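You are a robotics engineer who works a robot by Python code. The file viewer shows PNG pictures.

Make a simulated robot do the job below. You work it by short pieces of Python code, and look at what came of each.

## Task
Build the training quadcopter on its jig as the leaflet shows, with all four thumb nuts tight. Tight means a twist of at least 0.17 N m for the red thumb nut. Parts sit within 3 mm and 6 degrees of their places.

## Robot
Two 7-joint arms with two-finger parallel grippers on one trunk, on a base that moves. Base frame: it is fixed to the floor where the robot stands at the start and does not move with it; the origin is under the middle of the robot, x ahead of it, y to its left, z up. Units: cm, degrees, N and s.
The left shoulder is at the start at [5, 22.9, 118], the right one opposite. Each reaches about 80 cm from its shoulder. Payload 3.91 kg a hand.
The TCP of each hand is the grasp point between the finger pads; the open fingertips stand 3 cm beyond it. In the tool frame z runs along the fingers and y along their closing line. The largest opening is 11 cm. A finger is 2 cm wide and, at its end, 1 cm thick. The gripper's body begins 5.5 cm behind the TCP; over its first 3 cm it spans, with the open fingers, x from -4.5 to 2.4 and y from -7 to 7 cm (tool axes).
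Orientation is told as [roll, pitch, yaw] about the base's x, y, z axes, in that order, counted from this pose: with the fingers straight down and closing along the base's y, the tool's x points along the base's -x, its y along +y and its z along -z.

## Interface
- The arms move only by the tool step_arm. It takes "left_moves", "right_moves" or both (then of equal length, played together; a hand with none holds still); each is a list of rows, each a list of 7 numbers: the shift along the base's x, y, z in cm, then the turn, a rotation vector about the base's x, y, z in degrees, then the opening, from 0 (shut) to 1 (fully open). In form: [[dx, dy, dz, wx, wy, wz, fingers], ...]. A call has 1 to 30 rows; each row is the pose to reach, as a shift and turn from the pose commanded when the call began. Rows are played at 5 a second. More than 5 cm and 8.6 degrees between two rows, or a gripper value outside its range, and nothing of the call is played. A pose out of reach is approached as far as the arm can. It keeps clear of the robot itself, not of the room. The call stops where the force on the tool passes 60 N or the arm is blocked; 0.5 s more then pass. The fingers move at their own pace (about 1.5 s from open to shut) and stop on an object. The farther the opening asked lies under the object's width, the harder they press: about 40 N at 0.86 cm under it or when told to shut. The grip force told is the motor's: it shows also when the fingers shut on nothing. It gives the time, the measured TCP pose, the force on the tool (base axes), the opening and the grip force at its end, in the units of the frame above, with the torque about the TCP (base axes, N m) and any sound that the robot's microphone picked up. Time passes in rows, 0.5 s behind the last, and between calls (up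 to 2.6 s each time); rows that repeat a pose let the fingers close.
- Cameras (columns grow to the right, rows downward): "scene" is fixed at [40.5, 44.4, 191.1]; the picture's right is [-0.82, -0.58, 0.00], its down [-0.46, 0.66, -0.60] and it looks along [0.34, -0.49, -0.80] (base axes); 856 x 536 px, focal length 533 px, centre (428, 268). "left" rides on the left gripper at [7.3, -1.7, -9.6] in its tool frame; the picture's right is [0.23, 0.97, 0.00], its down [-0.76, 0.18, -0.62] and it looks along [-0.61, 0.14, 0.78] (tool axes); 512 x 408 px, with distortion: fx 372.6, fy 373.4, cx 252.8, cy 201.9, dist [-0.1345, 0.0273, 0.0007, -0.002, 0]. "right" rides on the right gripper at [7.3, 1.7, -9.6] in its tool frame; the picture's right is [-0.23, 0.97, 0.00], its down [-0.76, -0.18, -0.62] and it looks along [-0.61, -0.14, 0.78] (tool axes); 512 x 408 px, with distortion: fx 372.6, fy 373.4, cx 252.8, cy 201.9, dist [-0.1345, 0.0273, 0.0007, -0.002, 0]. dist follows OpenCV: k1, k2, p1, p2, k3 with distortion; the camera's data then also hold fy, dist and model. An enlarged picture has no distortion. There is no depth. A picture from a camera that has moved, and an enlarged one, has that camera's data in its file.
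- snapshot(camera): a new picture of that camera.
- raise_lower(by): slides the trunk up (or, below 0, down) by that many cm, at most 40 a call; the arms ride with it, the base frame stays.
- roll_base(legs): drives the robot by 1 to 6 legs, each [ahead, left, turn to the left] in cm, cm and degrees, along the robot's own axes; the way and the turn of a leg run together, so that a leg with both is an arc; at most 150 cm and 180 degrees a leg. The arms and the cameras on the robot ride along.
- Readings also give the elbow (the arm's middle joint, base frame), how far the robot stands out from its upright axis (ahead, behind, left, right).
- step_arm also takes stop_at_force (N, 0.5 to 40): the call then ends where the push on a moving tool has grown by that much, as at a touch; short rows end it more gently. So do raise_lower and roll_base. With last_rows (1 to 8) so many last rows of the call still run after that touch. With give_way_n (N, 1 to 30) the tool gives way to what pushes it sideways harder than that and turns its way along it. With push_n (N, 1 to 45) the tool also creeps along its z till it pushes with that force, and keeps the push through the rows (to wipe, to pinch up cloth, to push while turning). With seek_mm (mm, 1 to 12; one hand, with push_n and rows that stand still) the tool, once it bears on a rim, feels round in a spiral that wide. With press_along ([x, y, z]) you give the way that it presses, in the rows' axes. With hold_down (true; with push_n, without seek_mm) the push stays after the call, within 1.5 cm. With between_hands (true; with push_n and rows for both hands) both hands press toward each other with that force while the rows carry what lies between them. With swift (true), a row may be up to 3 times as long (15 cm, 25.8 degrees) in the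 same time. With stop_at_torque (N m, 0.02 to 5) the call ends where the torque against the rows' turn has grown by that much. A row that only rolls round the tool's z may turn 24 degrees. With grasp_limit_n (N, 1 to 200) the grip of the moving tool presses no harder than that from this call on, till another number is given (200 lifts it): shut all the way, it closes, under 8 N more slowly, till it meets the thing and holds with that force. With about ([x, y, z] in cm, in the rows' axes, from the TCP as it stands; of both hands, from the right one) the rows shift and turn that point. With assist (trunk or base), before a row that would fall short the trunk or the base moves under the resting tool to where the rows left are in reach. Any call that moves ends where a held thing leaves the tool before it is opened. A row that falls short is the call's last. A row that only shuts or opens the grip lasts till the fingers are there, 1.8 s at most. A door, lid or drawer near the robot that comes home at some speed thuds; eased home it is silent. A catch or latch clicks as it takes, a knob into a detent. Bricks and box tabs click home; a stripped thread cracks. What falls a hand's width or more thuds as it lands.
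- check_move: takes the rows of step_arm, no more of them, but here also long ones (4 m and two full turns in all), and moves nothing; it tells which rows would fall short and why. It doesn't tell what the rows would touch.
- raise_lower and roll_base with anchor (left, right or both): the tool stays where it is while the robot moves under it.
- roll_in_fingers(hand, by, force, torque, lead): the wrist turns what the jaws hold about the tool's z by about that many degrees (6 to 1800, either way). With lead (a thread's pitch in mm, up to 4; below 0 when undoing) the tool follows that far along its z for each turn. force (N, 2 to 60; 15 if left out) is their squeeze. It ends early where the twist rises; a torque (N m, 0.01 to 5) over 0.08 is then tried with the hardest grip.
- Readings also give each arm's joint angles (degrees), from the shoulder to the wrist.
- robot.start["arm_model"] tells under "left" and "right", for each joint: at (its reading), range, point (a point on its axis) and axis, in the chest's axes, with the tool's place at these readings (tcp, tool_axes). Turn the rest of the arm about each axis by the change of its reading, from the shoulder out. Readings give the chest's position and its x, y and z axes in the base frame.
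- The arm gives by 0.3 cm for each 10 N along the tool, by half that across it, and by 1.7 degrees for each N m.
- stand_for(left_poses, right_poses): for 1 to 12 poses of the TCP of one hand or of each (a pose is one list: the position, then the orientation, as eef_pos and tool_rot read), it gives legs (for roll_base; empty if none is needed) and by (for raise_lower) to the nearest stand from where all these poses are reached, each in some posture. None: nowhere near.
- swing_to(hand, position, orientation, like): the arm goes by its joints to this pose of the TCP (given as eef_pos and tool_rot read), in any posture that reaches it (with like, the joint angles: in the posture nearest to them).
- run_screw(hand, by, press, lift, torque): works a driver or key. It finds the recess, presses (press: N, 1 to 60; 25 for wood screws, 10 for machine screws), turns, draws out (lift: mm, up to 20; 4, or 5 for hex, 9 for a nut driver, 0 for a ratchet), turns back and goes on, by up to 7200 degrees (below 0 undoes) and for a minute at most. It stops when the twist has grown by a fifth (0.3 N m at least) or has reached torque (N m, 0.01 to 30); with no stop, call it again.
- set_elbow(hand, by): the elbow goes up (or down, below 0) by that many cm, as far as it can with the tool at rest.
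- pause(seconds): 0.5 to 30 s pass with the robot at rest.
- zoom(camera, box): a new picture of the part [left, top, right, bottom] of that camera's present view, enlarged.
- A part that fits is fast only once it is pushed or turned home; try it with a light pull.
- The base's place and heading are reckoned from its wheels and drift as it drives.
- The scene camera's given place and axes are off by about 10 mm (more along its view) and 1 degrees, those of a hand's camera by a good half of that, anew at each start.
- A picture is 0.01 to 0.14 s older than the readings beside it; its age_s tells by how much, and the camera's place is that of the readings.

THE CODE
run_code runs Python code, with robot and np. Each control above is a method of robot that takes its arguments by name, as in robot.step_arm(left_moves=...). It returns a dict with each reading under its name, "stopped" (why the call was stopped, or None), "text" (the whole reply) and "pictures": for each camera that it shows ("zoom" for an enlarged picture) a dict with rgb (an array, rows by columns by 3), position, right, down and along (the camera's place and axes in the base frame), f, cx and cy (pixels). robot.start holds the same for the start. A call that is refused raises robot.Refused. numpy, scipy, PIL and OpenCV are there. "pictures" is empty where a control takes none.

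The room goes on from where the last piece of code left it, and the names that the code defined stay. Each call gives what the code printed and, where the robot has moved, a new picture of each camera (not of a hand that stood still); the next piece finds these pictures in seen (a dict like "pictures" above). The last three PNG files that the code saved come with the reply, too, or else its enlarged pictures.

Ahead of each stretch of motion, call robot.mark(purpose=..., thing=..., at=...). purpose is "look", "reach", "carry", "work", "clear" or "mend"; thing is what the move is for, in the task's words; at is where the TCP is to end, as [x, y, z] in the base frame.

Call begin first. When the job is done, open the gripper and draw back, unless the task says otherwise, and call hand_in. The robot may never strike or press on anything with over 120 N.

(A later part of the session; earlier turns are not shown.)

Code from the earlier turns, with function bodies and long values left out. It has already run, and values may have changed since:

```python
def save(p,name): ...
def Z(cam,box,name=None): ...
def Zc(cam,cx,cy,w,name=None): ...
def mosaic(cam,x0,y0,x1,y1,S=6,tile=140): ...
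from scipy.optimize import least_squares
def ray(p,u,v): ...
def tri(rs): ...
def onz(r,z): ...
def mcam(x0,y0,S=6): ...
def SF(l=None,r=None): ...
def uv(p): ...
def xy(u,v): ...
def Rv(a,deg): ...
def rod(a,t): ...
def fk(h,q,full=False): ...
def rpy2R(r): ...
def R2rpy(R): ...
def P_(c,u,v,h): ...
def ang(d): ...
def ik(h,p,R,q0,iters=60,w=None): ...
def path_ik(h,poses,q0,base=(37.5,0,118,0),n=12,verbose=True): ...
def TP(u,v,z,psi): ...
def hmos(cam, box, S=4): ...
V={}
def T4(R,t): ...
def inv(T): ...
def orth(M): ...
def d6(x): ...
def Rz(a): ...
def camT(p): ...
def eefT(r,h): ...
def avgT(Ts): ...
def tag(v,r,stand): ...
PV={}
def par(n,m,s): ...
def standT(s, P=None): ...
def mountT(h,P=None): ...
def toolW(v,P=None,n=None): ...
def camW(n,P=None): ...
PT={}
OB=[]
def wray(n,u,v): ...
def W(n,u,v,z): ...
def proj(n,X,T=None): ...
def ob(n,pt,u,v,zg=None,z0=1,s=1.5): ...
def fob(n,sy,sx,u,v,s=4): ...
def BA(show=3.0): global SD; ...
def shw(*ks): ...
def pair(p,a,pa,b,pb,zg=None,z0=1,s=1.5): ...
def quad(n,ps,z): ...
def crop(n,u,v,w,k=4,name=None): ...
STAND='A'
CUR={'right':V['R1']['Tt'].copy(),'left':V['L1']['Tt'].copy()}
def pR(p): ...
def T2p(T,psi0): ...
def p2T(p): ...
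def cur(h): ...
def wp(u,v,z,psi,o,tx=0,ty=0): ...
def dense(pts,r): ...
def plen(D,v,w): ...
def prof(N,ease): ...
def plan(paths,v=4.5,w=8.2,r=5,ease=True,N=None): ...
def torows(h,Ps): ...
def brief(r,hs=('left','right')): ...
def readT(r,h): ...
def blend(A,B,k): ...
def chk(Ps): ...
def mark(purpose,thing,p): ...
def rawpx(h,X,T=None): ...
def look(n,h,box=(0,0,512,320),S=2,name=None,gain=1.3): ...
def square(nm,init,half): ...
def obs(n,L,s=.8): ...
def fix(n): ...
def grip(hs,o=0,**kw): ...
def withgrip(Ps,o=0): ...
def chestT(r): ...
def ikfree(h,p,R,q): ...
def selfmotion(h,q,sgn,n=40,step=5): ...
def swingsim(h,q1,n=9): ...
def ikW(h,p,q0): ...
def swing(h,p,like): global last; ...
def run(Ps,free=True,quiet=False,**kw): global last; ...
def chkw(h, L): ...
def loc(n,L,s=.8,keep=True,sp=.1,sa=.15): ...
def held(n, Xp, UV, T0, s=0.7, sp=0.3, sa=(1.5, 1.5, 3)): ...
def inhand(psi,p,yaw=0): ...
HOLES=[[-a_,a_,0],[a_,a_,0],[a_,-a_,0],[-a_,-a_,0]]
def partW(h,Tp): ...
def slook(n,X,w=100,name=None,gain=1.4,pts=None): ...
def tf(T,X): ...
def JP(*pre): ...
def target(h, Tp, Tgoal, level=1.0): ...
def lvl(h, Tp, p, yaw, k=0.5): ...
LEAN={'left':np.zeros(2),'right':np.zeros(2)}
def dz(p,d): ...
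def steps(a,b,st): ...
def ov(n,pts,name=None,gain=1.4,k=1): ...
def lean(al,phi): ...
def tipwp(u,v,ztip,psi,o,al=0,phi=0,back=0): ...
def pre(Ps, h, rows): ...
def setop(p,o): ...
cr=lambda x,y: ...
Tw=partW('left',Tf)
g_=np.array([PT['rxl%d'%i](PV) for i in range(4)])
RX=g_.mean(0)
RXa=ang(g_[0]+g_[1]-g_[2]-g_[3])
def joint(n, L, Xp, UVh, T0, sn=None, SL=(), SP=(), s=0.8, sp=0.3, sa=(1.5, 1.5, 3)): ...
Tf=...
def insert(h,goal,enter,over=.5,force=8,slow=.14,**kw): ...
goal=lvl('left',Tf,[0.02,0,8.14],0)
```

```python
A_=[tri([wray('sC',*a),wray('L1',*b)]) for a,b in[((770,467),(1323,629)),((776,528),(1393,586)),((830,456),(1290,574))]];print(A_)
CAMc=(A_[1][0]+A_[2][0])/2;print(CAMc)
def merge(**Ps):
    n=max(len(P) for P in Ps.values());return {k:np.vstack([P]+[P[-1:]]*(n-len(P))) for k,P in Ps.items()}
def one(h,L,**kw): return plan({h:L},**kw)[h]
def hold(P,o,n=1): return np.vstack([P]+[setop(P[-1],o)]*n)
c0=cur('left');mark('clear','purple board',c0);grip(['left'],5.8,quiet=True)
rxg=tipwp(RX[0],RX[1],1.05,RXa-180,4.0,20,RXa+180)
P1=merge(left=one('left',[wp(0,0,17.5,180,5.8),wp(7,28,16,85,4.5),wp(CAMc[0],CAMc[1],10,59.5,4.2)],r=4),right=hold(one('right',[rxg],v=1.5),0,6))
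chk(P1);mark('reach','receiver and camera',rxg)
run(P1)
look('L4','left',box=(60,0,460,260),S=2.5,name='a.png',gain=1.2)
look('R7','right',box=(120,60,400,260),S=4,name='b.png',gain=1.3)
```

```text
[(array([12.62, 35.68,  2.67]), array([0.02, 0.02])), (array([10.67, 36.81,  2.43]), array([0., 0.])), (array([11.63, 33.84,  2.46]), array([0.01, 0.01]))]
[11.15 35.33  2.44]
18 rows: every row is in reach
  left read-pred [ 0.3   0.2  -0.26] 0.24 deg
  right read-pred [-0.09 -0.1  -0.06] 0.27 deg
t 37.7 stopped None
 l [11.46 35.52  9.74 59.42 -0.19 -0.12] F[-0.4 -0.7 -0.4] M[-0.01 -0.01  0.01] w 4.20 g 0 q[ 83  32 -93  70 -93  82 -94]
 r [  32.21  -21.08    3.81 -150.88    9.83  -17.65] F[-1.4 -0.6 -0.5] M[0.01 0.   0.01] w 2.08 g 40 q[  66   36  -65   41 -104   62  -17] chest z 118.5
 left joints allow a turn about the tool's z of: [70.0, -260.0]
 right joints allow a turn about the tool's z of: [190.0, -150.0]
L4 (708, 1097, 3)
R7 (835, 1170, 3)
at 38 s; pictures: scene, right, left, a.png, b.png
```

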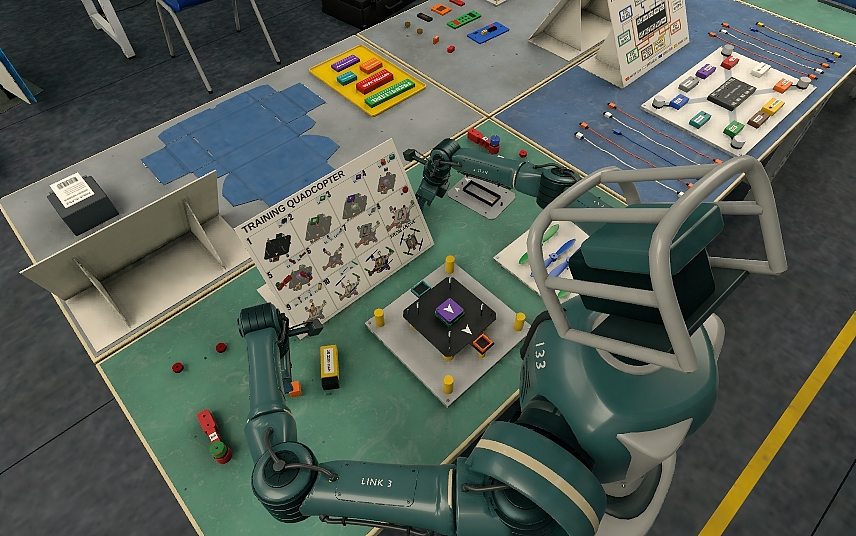

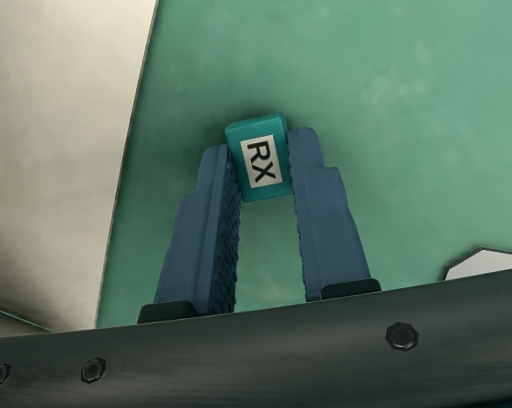

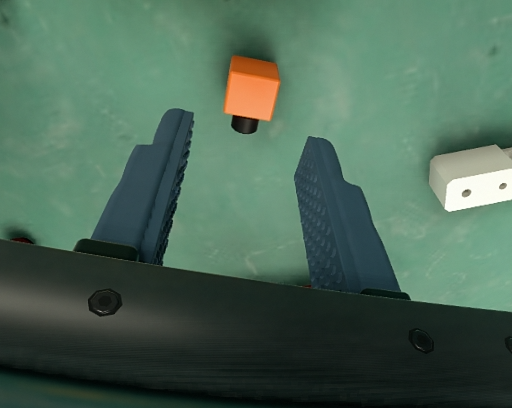

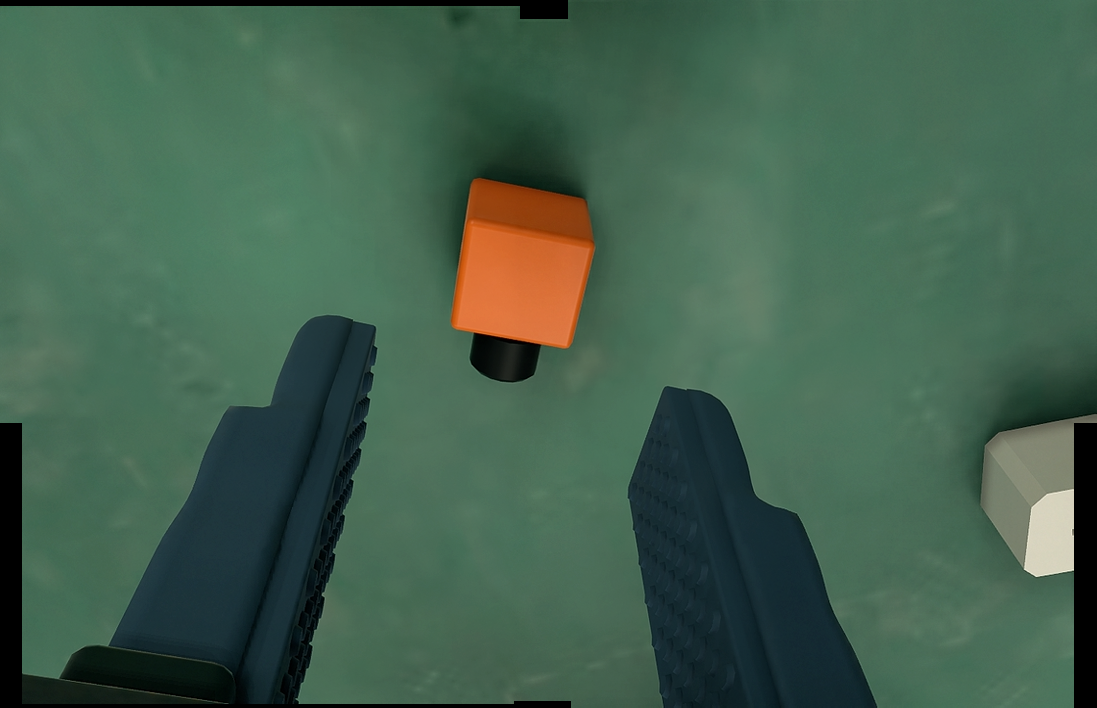

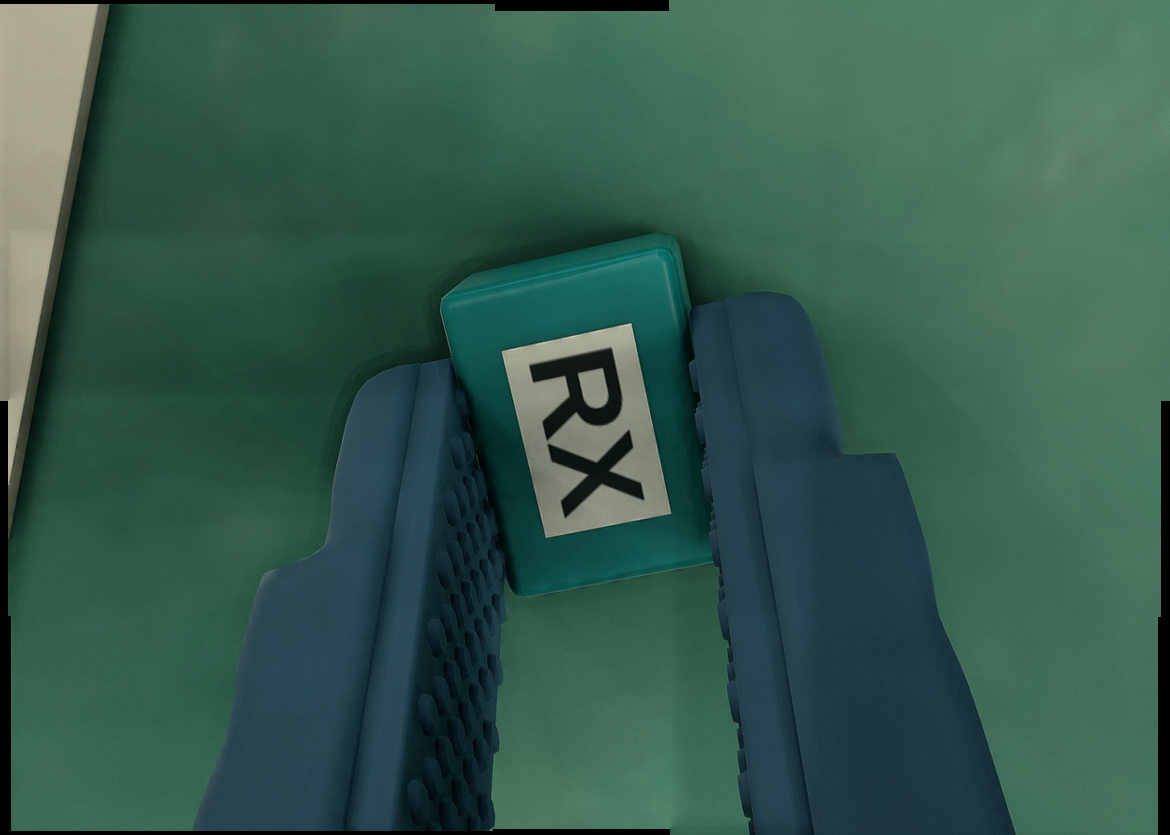

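```python
obs('L4',[('spL2',459,17)],s=2.5)
for zc_ in(2.4,2.5,2.6): g_=quad('L4',[(469,220),(596,241),(570,349),(451,328)],zc_)
print(W('L4',474,177,0),W('L4',586,198,0))
g_=quad('L4',[(469,220),(596,241),(570,349),(451,328)],2.5);CAMc=g_.mean(0);CAMa=ang(g_[2]+g_[3]-g_[0]-g_[1]);print(CAMa)
RXL=[[ .5*a,.5*b,0] for a,b in[(1,-1),(1,1),(-1,1),(-1,-1)]]
g_=np.array([PT['rxl%d'%i](PV) for i in range(4)]);ll=np.linalg.norm(g_[0]+g_[1]-g_[2]-g_[3])/2;lw=np.linalg.norm(g_[0]+g_[3]-g_[1]-g_[2])/2;print(ll,lw)
RXL=np.array(RXL)*[ll,lw,0]
Tr=held('R7',RXL,[(632,323),(502,351),(546,537),(671,514)],inv(p2T(rxg))@T4(Rz(RXa),RX),sp=.15);partW('right',Tr)
rxh=lvl_=target('right',Tr,T4(Rz(90),[9.39,0,6.04+1.62+3.5]));print(rxh)
cg=wp(CAMc[0],CAMc[1],3.95,CAMa,4.0)
P1=merge(left=hold(one('left',[cg],v=1.8),0,6),right=one('right',[tipwp(RX[0],RX[1]-1,1.05,RXa-180,0,20,RXa+180,9),np.r_[16,-22,17,-125,lean(20,235),0],dz(rxh,4),rxh],r=4))
chk(P1)
```

```text
c [11.1  35.36  2.4 ] [(-119.2, 2.12), (152.9, 2.34), (61.4, 2.18), (-28.5, 2.36)]
c [11.09 35.33  2.5 ] [(-119.2, 2.11), (152.9, 2.33), (61.4, 2.17), (-28.5, 2.35)]
c [11.08 35.29  2.6 ] [(-119.2, 2.1), (152.9, 2.31), (61.4, 2.15), (-28.5, 2.34)]
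[11.61 33.83  0.  ] [ 9.58 34.91  0.  ]
c [11.09 35.33  2.5 ] [(-119.2, 2.11), (152.9, 2.33), (61.4, 2.17), (-28.5, 2.35)]
61.1
1.8039649889400273 1.2119770756069916
held d [ 0.01  0.02 -0.09 -0.77  0.42  0.13] +- [0.01 0.01 0.05 1.06 1.02 0.2 ] res [[0.0, 0.4], [-0.1, -0.2], [-0.4, 0.2], [0.5, -0.4]]
part at [ 33.2  -20.46   1.57] rpy [-0.77  0.42 29.42]
[  9.44  -1.05  13.45 -90.26  20.42   0.69   0.  ]
13 rows: every row is in reach
at 38 s; pictures: scene
```

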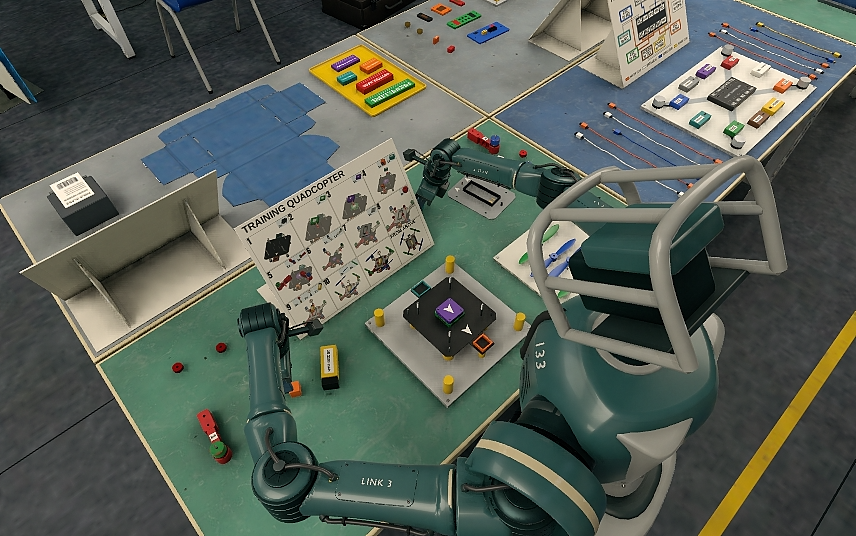

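```python
mark('carry','receiver',rxh)
run(P1)
look('R8','right',box=(0,0,512,280),S=2.5,name='a.png',gain=1.5)
slook('s1',[9.4,0,8],60,'b.png',pts=JP('stud')+list(tf(inv(standT(STAND))@CUR['right']@Tr,RXL)),gain=1.7)
```

```text
left read-pred [-0.02  0.07  0.08] 0.20 deg
  right read-pred [ 0.02  0.04 -0.  ] 0.09 deg
t 40.7 stopped None
 l [11.07 35.4   4.03 61.12 -0.1  -0.18] F[0.  0.3 0. ] M[-0.02 -0.02 -0.01] w 2.26 g 40 q[ 77  31 -94  67 -96  76 -93]
 r [  9.45  -1.01  13.45 -90.32  20.41   0.75] F[0.6 0.2 0.2] M[ 0.    0.   -0.02] w 2.08 g 40 q[ 65  45 -67 103 -97  80 -24] chest z 118.7
 left joints allow a turn about the tool's z of: [70.0, -260.0]
 right joints allow a turn about the tool's z of: [200.0, -140.0]
R8 (787, 1430, 3)
at 41 s; pictures: scene, right, left, a.png, b.png
```

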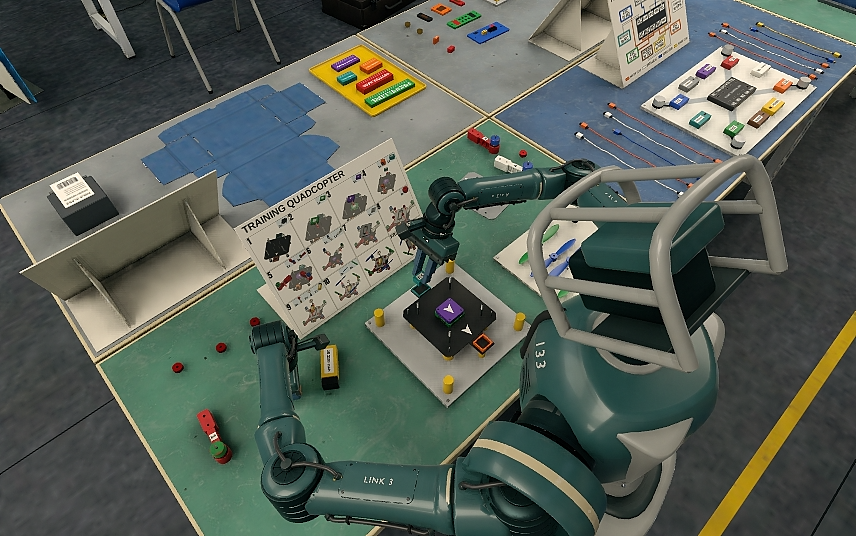

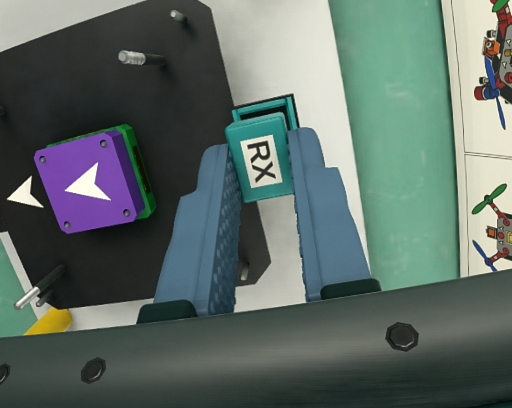

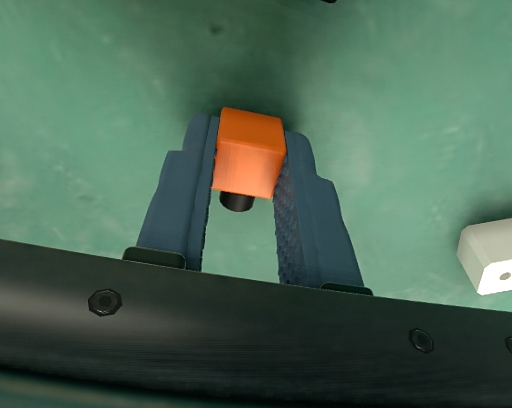

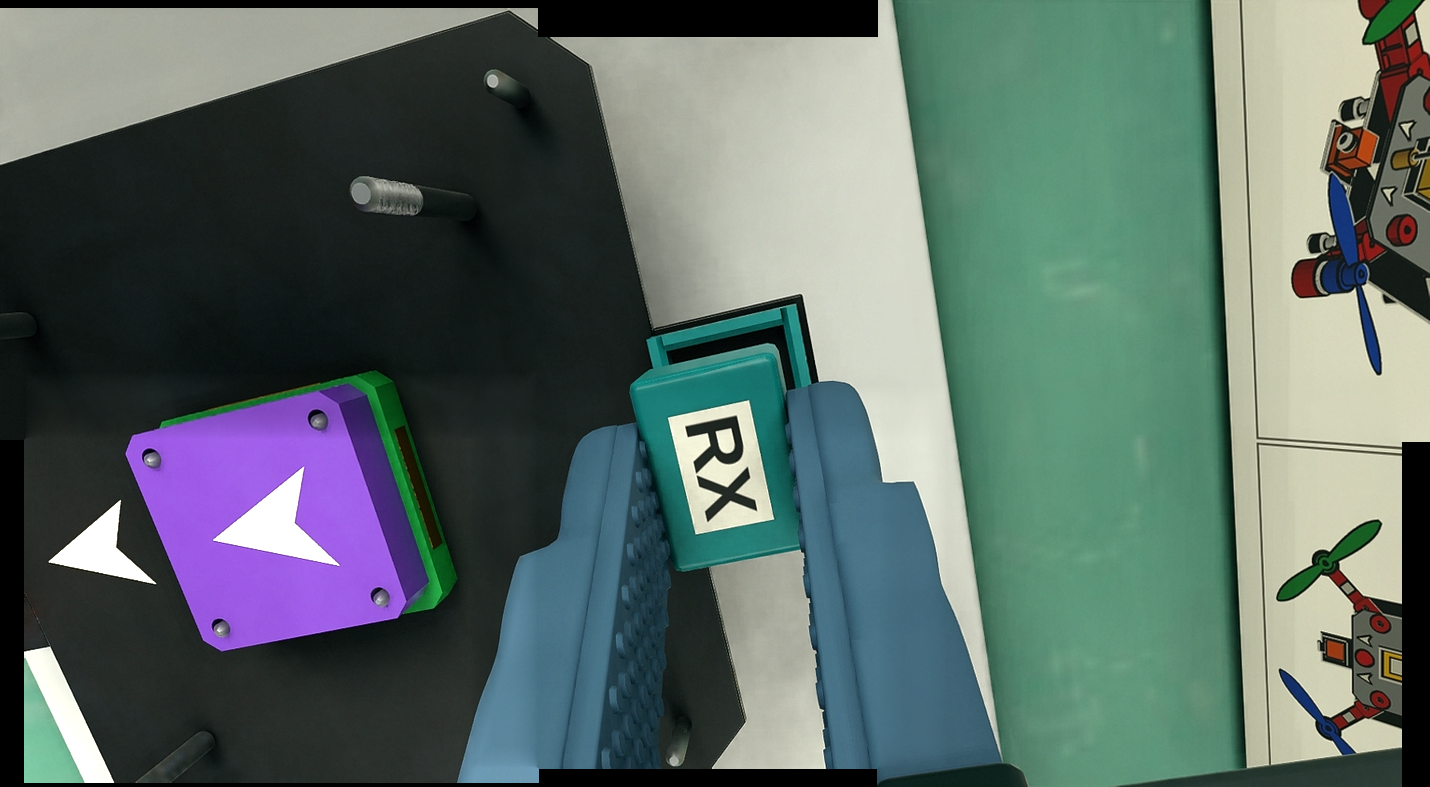

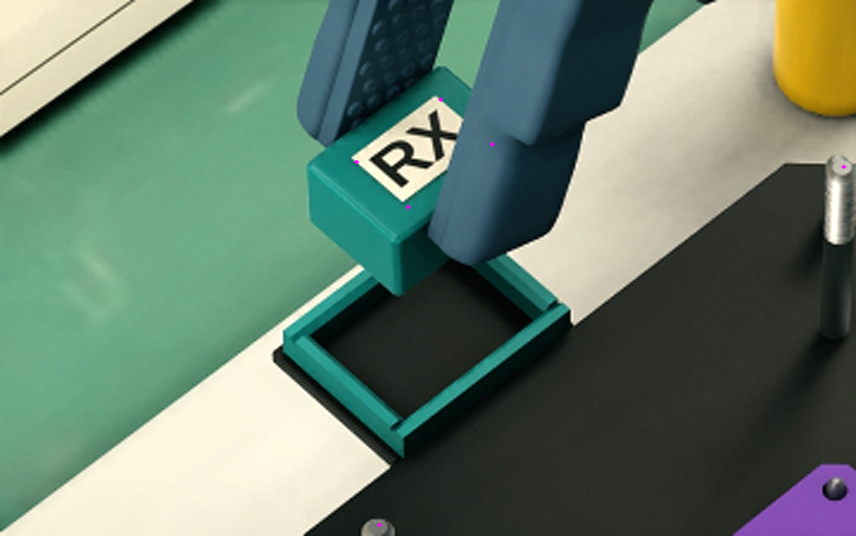

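```python
LM=[('studFL',360,194),('locFL',492,81),('arT',48,562),('arL',121,500),('arR',157,584),('locFR',675,760),('pinNL',150,459),('pinFL',318,421),('pinFR',380,597),('pinNR',221,629)]
obs('R8',LM[:6]);BA();shw('mount_right','dvR8')
Tr=joint('R8',LM,RXL,[(749,401),(668,417),(696,534),(774,519)],Tr,'s1',[('studFR',840,163),('studFL',376,526)],[(RXL[0],351,158),(RXL[1],403,201),(RXL[3],435,95)],sp=.1,sa=(1,1,1))
print(W('R8',646,340,6.62),W('R8',795,304,6.62),W('R4',1636,113,6.62),W('R4',1393,412,6.62),W('R4',1586,372,6.62))
print('floor',W('R4',1414,374,6.04),W('R4',1555,345,6.04),W('R4',1570,140,6.04))
for p in[(283,335),(404,432),(570,309)]: print(W('s1',p[0]+2,p[1]+1,6.62))
```

```text
rms 0.5365395693493998 fing 2.2541742808918253
mount_right [-0.171, -0.334, 0.277, 0.062, -0.917, 0.013] +- [0.022, 0.037, 0.05, 0.069, 0.067, 0.059]
dvR8 [-0.017, 0.035, -0.072, -0.048, -0.034, 0.206] +- [0.032, 0.03, 0.037, 0.077, 0.088, 0.06]
dv [-0.01  0.03 -0.14 -0.08 -0.07  0.19] held [-0.01  0.   -0.06  0.89  0.14  0.2 ] off [-3.41 -0.53]
  res [[1.4, -0.5], [1.7, -0.6], [2.0, -1.6], [0.9, -1.1], [0.3, -1.8], [-0.4, -1.9], [-1.0, 2.3], [-1.9, 1.8], [-1.3, 3.1], [-2.2, 1.8]]
  res [[0.1, -1.0], [0.2, 0.6], [-0.2, -0.4], [0.1, -0.7]]
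  res [[-0.1, 2.9], [-0.4, -2.0]]
  res [[0.6, -0.9], [0.1, 0.6], [0.7, -0.5]]
fix right [  9.48  -1.04  13.55 -90.55  20.36   0.65   0.  ]
part at [ 9.43  0.   11.21] rpy [ 0.95  0.2  89.92]
[7.95 1.83 6.62] [10.85  1.85  6.62] [10.79  1.91  6.62] [ 7.95 -1.78  6.62] [10.75 -1.78  6.62]
floor [ 8.46 -1.52  6.04] [10.54 -1.53  6.04] [10.3   1.55  6.04]
[10.71  1.97  6.62]
[7.95 1.82 6.62]
[ 7.89 -1.79  6.62]
at 41 s; pictures: none, as the robot has not moved
```

```python
LEAN['right']=np.array([20.2,0.2])
goal=lvl('right',Tr,[9.39,0.01,7.66],90)
mark('carry','receiver',goal)
insert('right',goal,.6)
slook('s1',[9.4,0,7],50,'a.png',pts=list(tf(T4(Rz(90),[9.39,0,7.66]),RXL)),gain=1.7)
```

```text
17 rows; goal [  9.41  -1.03  10.01 -90.3   20.38  -0.02   0.  ]
  right read-pred [ 0.08 -0.04  0.46] 0.56 deg
t 44.8 stopped stopped in row 17 (right hand): the force on the tool changed by as much as was asked; the commanded pose now lies on the row's line, as far along as the tool got
 r [  9.49  -1.08   9.96 -89.78  20.5    0.27] F[-0.5  0.5  1.2] M[0.02 0.01 0.03] w 2.08 g 40 q[  62   45  -69  102 -100   76  -26] chest z 118.6
 right joints allow a turn about the tool's z of: [200.0, -140.0]
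 stopped in row 17 (right hand): the force on the tool changed by as much as was asked; the commanded pose now lies on the row's line, as far along as the tool got
at 45 s; pictures: scene, right, a.png
```

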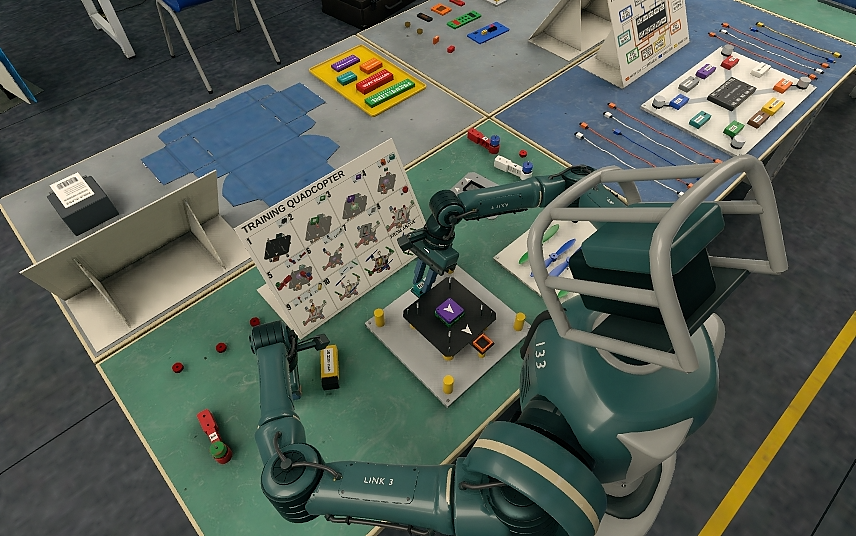

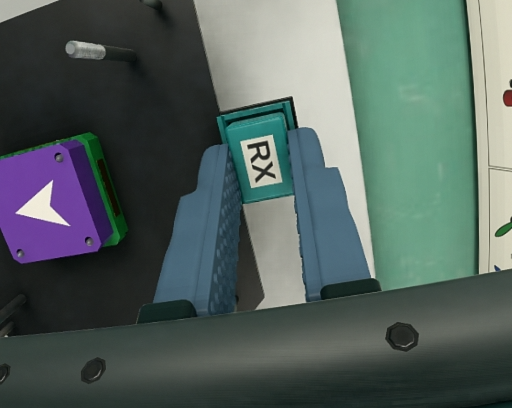

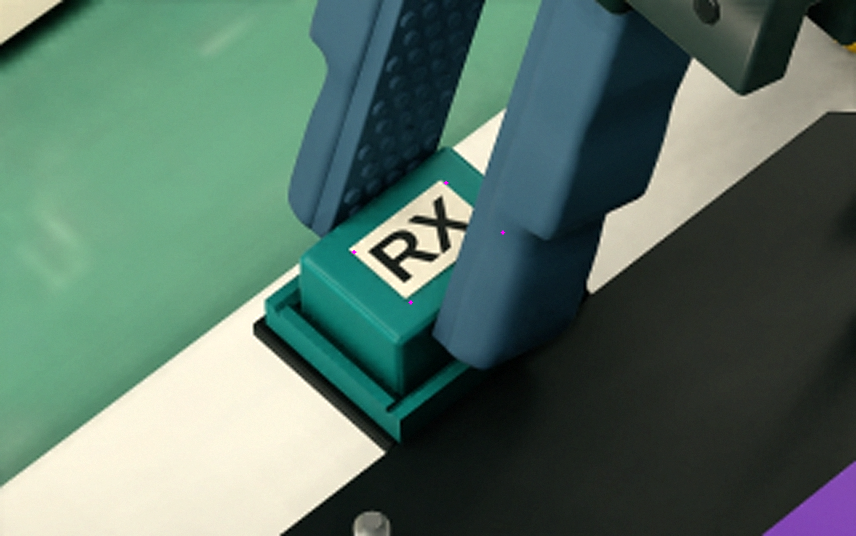

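```python
c0=cur('right');mark('clear','receiver',c0);grip(['right'],3.3,quiet=True)
c0=cur('right');up=c0.copy();up[:3]-=pR(c0)[:,2]*6
ch=wp(-10.33,0,3.95+6.04+3.2,180,0)
P1=merge(right=one('right',[up,np.r_[10,-25,19,-130,lean(10,240),4.5],wp(8,-62,20,-205,4.5)],r=4),left=one('left',[dz(cur('left'),9),wp(-7,14,18,150,0),dz(ch,4),ch],r=5))
chk(P1);print(np.linalg.norm(P1['left'][:,:2]-P1['right'][:,:2],axis=1).min())
mark('carry','camera',ch);run(P1)
look('L5','left',box=(0,0,512,300),S=2.5,name='a.png',gain=1.5)
slook('s1',[-10.3,0,8],60,'b.png',pts=JP('stud','loc'),gain=1.7)
```

```text
19 rows: every row is in reach
37.174246408035415
  right read-pred [-0.09  0.19 -0.05] 0.25 deg
  left read-pred [ 0.07 -0.17  0.15] 0.37 deg
t 49.6 stopped None
 r [   7.91  -61.81   19.95 -205.11   -0.01    0.22] F[ 0.3  0.4 -0.5] M[ 0.03  0.02 -0.01] w 4.53 g 0 q[  66   82  -53   45 -102   97   -1]
 l [-10.26  -0.17  13.34 180.19   0.1    0.3 ] F[ 0.3 -0.9 -1.6] M[-0.02 -0.02  0.02] w 2.26 g 40 q[ 84  -2 -94 106 -97  88  97] chest z 118.7
 left joints allow a turn about the tool's z of: [270.0, -80.0]
 right joints allow a turn about the tool's z of: [170.0, -170.0]
L5 (843, 1430, 3)
at 50 s; pictures: scene, right, left, a.png, b.png
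```

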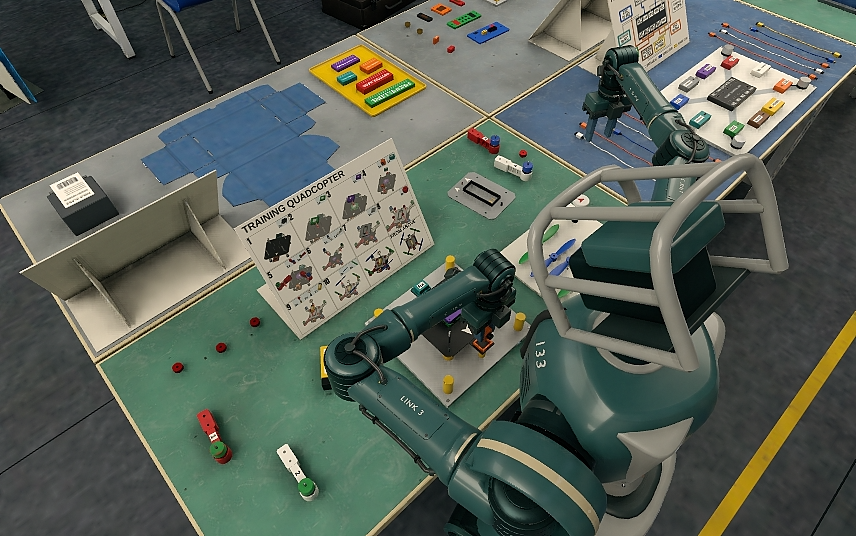

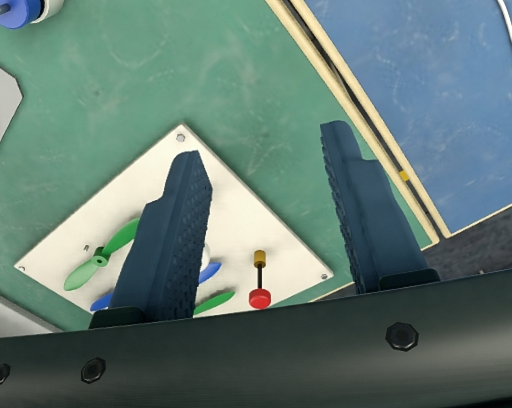

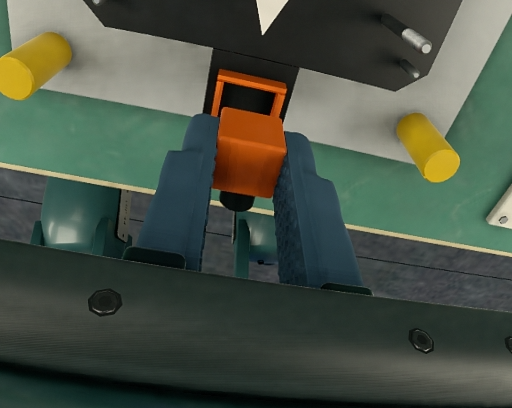

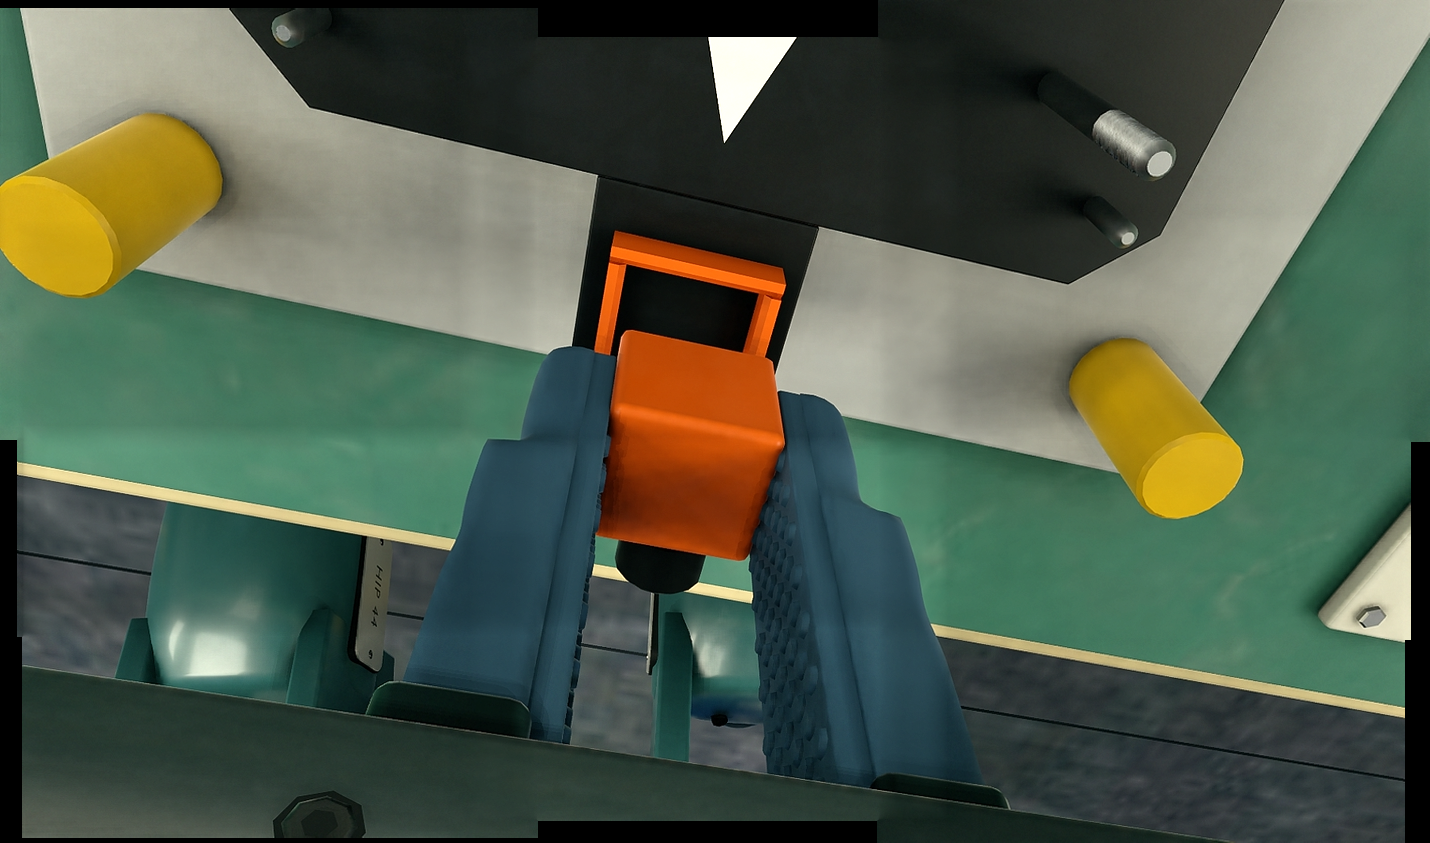

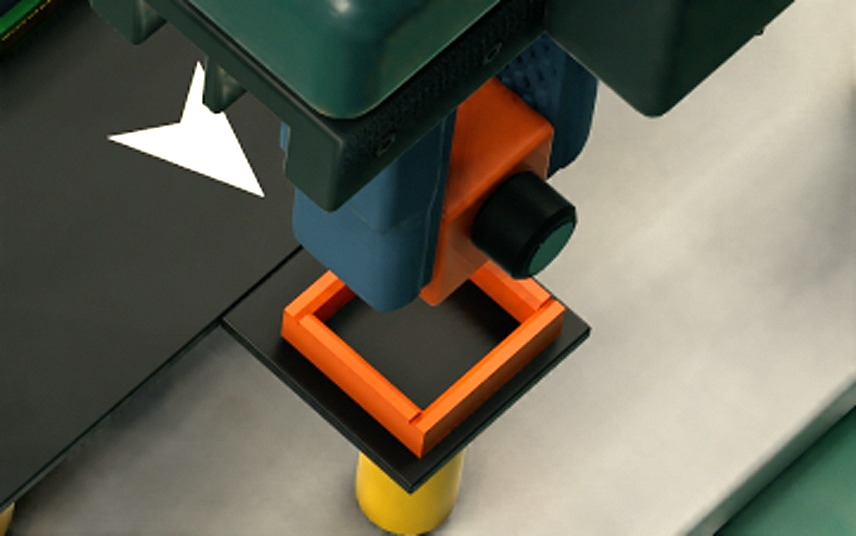

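```python
look('R9','right',box=(0,100,400,330),S=3)
LM=[('arT',724,143),('studNR',1160,163),('locNR',1128,238),('locNL',283,32),('postNL',57,237),('postNR',1191,476)]
obs('L5',LM);BA();shw('mount_left','dvL5');fix('L5')
print('socket base',W('L5',617,232,6.04),W('L5',783,268,6.04))
off=proj('s1',PT['arT'](PV))-[264,197];print(off)
for p in[(283,336),(421,458),(561,333)]: print(W('s1',p[0]+off[0],p[1]+off[1],6.04))
for hgt in(2.4,2.5,2.6):
    BX=np.array([[1.1,1.2,0],[1.1,-1.2,0],[1.1,1.2,hgt],[1.1,-1.2,hgt],[-1.1,1.2,hgt],[-1.1,-1.2,hgt]])*[.975,.98,1]
    Tc=joint('L5',LM,BX,[(622,328),(774,358),(611,405),(786,440),(597,535),(749,561)],inhand(180,[0,0,-3.95]),'s1',[('arT',264,197),('arL',107,137)],[(BX[5],553,125),([-1.07,1.17,0],436,306)],s=1.5,sp=.1,sa=(1,1,1))
```

```text
R9 (761, 1279, 3)
rms 0.5848376330853825 fing 2.386582208218043
  bad ('L3', 'pinFL', 595, 232, 1) [-2.65 -1.96]
  bad ('L5', 'postNL', 57, 237, 0.8) [-0.63  4.04]
mount_left [0.188, 0.253, 0.365, 0.535, 0.048, 0.397] +- [0.028, 0.04, 0.05, 0.086, 0.085, 0.065]
dvL5 [0.166, -0.031, -0.038, 0.066, -0.06, 0.082] +- [0.031, 0.031, 0.037, 0.082, 0.087, 0.064]
fix left [-10.13  -0.05  13.31 180.     0.13   0.27   0.  ]
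socket base [-8.88  1.51  6.04] [-8.85 -1.55  6.04]
[-0.97 -1.28]
[-8.92  1.54  6.04]
[-11.79   1.52   6.04]
[-11.77  -1.59   6.04]
dv [ 0.17 -0.03 -0.05  0.06 -0.12  0.01] held [-0.03 -0.03  0.08 -0.13 -0.38  1.58] off [0.28 0.95]
  res [[0.7, -1.0], [0.3, -0.1], [-0.1, 0.3], [0.8, -1.6], [-0.4, 2.7], [-1.4, 0.7]]
  res [[1.7, 1.5], [0.6, -0.5], [1.4, 1.2], [0.2, -3.3], [-5.2, 0.6], [0.7, -0.5]]
  res [[-0.7, -0.3], [-0.6, -0.7]]
  res [[2.2, 0.4], [-1.1, -0.4]]
fix left [-10.12  -0.05  13.33 180.07   0.12   0.32   0.  ]
part at [-10.18  -0.08   9.46] rpy [-0.   -0.06  1.65]
dv [ 0.17 -0.03 -0.05  0.07 -0.1   0.02] held [-0.04 -0.04  0.01 -0.21  0.06  1.42] off [0.29 0.77]
  res [[0.6, -1.0], [0.1, -0.1], [-0.2, 0.3], [0.9, -1.5], [-0.3, 2.8], [-1.5, 0.7]]
  res [[2.3, -0.1], [0.4, -1.7], [1.5, 1.2], [0.6, -2.7], [-5.6, 1.4], [0.6, 0.9]]
  res [[-0.7, -0.5], [-0.6, -0.8]]
  res [[2.1, -1.2], [-1.1, 1.8]]
fix left [-10.12  -0.05  13.33 180.06   0.13   0.31   0.  ]
part at [-10.19  -0.08   9.39] rpy [-0.08  0.37  1.48]
dv [ 0.17 -0.03 -0.06  0.07 -0.09  0.02] held [-0.05 -0.04 -0.06 -0.32  0.49  1.26] off [0.29 0.59]
  res [[0.5, -0.9], [-0.1, -0.2], [-0.4, 0.3], [0.9, -1.4], [-0.2, 2.9], [-1.6, 0.7]]
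  res [[3.0, -1.7], [0.2, -2.9], [1.7, 1.2], [0.9, -2.1], [-6.0, 2.2], [0.5, 2.2]]
  res [[-0.7, -0.7], [-0.6, -1.0]]
  res [[2.0, -2.9], [-1.0, 4.0]]
fix left [-10.12  -0.05  13.33 180.06   0.13   0.3    0.  ]
part at [-10.2   -0.08   9.32] rpy [-0.17  0.78  1.32]
at 50 s; pictures: 297_zoom.png, 298_zoom.png, 299_zoom.png
```

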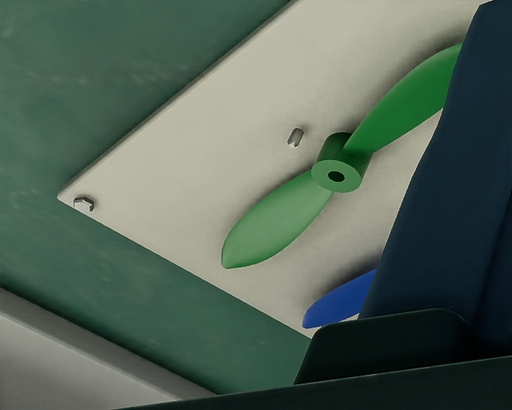

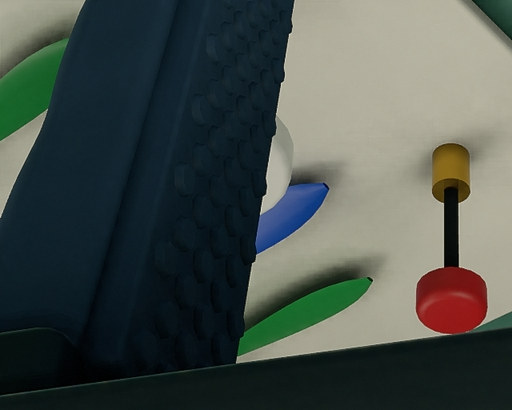

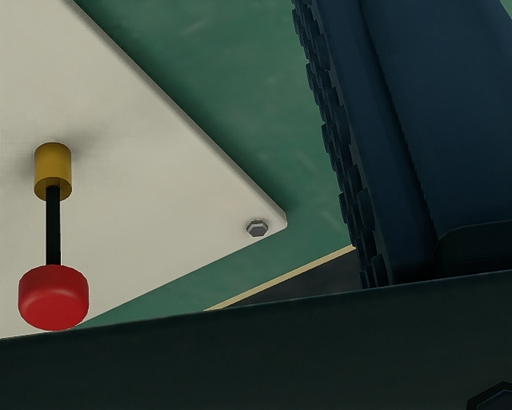

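```python
OB[:]=[o for o in OB if o[:2] not in[('L5','postNL'),('L3','pinFL')]]
Tc=inhand(180,[-0.04,-0.02,-3.91],.4);partW('left',Tc)
goal=lvl('left',Tc,[-10.33,-0.01,6.04],0)
mark('carry','camera',goal)
insert('left',goal,.65)
slook('s1',[-10.3,0,7],50,'a.png',pts=list(tf(T4(np.eye(3),[-10.33,0,6.04]),np.array(BX)*[1,1,2.45/2.6])),gain=1.7)
```

```text
part at [-10.18  -0.06   9.42] rpy [0.14 0.29 0.46]
17 rows; goal [-10.29   0.01   9.95 179.6    0.     0.     0.  ]
  left read-pred [-0.22 -0.14  0.53] 0.45 deg
t 53.1 stopped stopped in row 15 (left hand): the force on the tool changed by as much as was asked; the commanded pose now lies on the row's line, as far along as the tool got
 l [-10.51  -0.13   9.98 179.58   0.2   -0.4 ] F[ 3.  -1.8 -0.1] M[0.11 0.01 0.04] w 2.29 g 40 q[  81   -2  -98  106 -101   85   97] chest z 118.7
 left joints allow a turn about the tool's z of: [270.0, -90.0]
 heard: snap
 stopped in row 15 (left hand): the force on the tool changed by as much as was asked; the commanded pose now lies on the row's line, as far along as the tool got
at 53 s; pictures: scene, left, a.png
```

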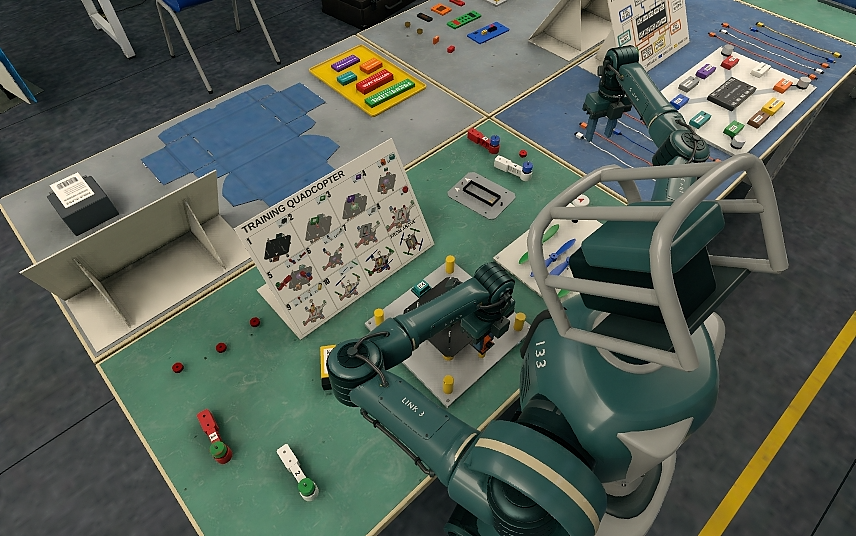

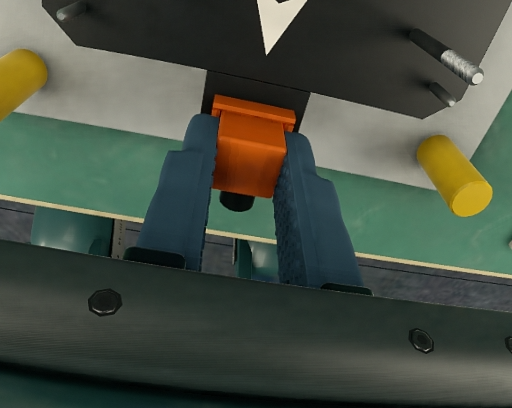

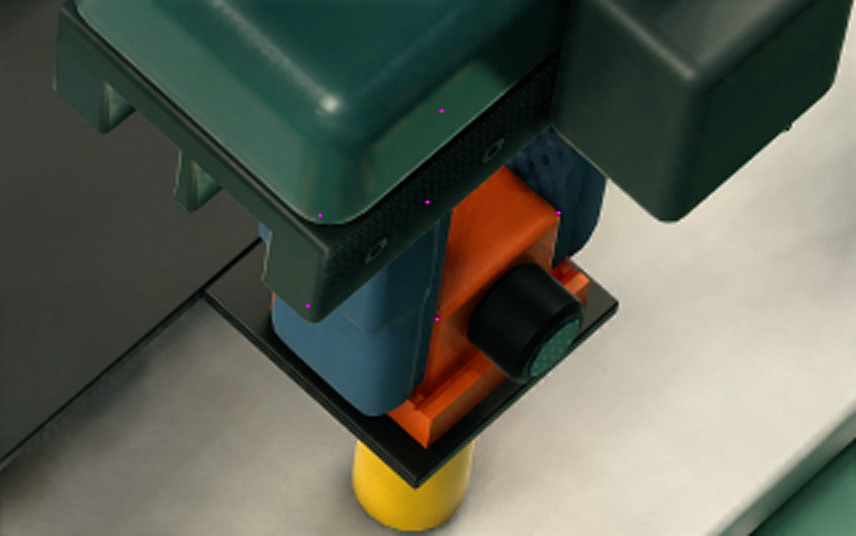

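```python
CUR['left']=standT(STAND)@p2T(wp(-10.36,-0.03,9.96,179.6,0))
c0=cur('left');mark('clear','camera',c0);grip(['left'],3.6,quiet=True)
tip=wp(9.39,0,7.66+3,178,0)
mark('reach','receiver',tip)
P1=plan({'left':[setop(dz(c0,5.5),3.6),wp(9.39,0,15,178,0),dz(tip,.8)]},r=3,v=3.5);run(P1,quiet=True)
mark('work','receiver',tip)
run({'left':np.array(steps(cur('left'),dz(tip,-1.1),.12))},stop_at_force=20)
slook('s1',[0,0,7],130,'a.png',gain=1.7)
```

```text
left read-pred [0.1  0.09 1.2 ] 0.63 deg
t 60.4 stopped stopped in row 16 (left hand): the force on the tool changed by as much as was asked; the commanded pose now lies on the row's line, as far along as the tool got
 l [  9.49   0.09  10.76 178.18   0.08  -0.6 ] F[ 1.5 -0.2  3. ] M[-0.01  0.02 -0.03] w 0.00 g 28 q[ 82 -13 -94  55 -95  84  55] chest z 118.7
 left joints allow a turn about the tool's z of: [220.0, -120.0]
 heard: snap
 stopped in row 16 (left hand): the force on the tool changed by as much as was asked; the commanded pose now lies on the row's line, as far along as the tool got
at 60 s; pictures: scene, left, a.png
```

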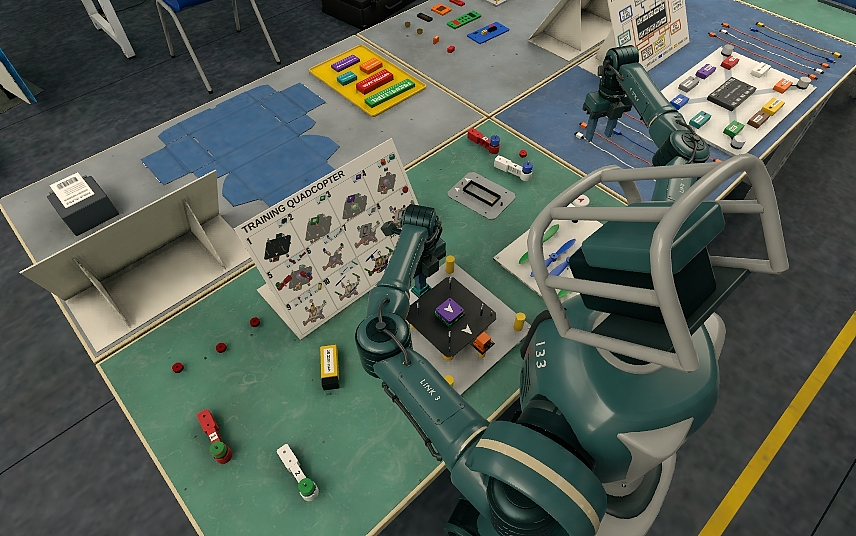

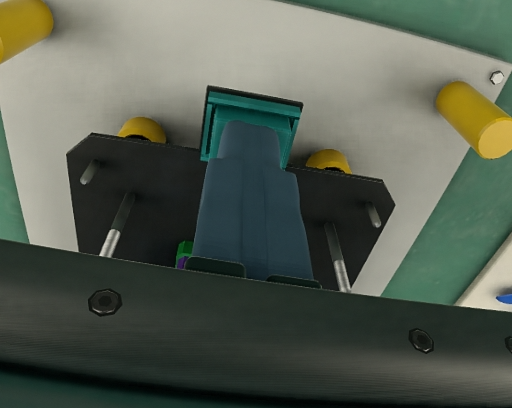

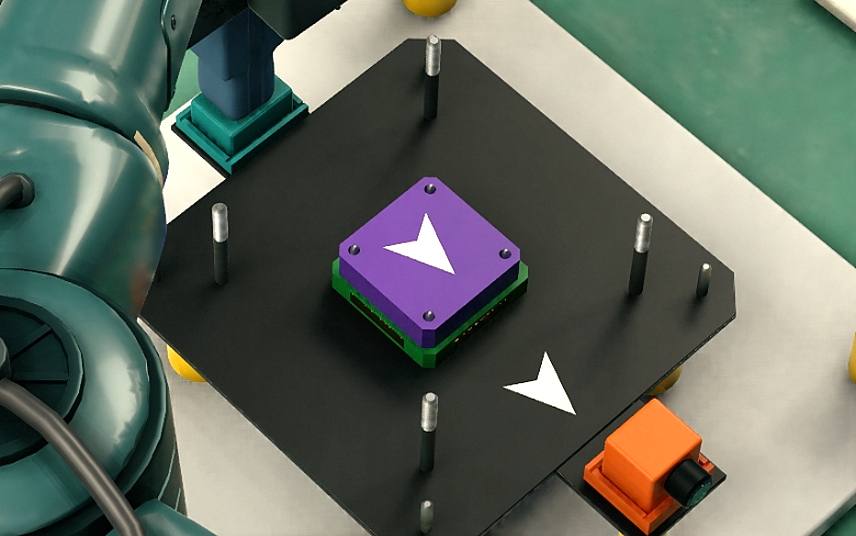

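```python
c0=cur('left');tip=wp(0,0,8.14+3.05,178,0)
mark('reach','purple board',tip)
run(plan({'left':[dz(c0,2.5),dz(tip,2.2),dz(tip,.5)]},r=1.5,v=3),quiet=True)
mark('work','purple board and green board',tip)
run({'left':np.array(steps(cur('left'),dz(tip,-1.4),.12))},stop_at_force=27)
```

```text
left read-pred [-0.21  0.06  1.52] 0.38 deg
t 65.4 stopped stopped in row 15 (left hand): the force on the tool changed by as much as was asked; the commanded pose now lies on the row's line, as far along as the tool got
 l [ -0.21   0.06  11.31 177.68   0.01   0.2 ] F[-1.3  0.7  4. ] M[0.01 0.   0.02] w 0.00 g 28 q[ 83  -5 -95  84 -96  85  75] chest z 118.7
 left joints allow a turn about the tool's z of: [240.0, -100.0]
 stopped in row 15 (left hand): the force on the tool changed by as much as was asked; the commanded pose now lies on the row's line, as far along as the tool got
at 65 s; pictures: scene, left
```

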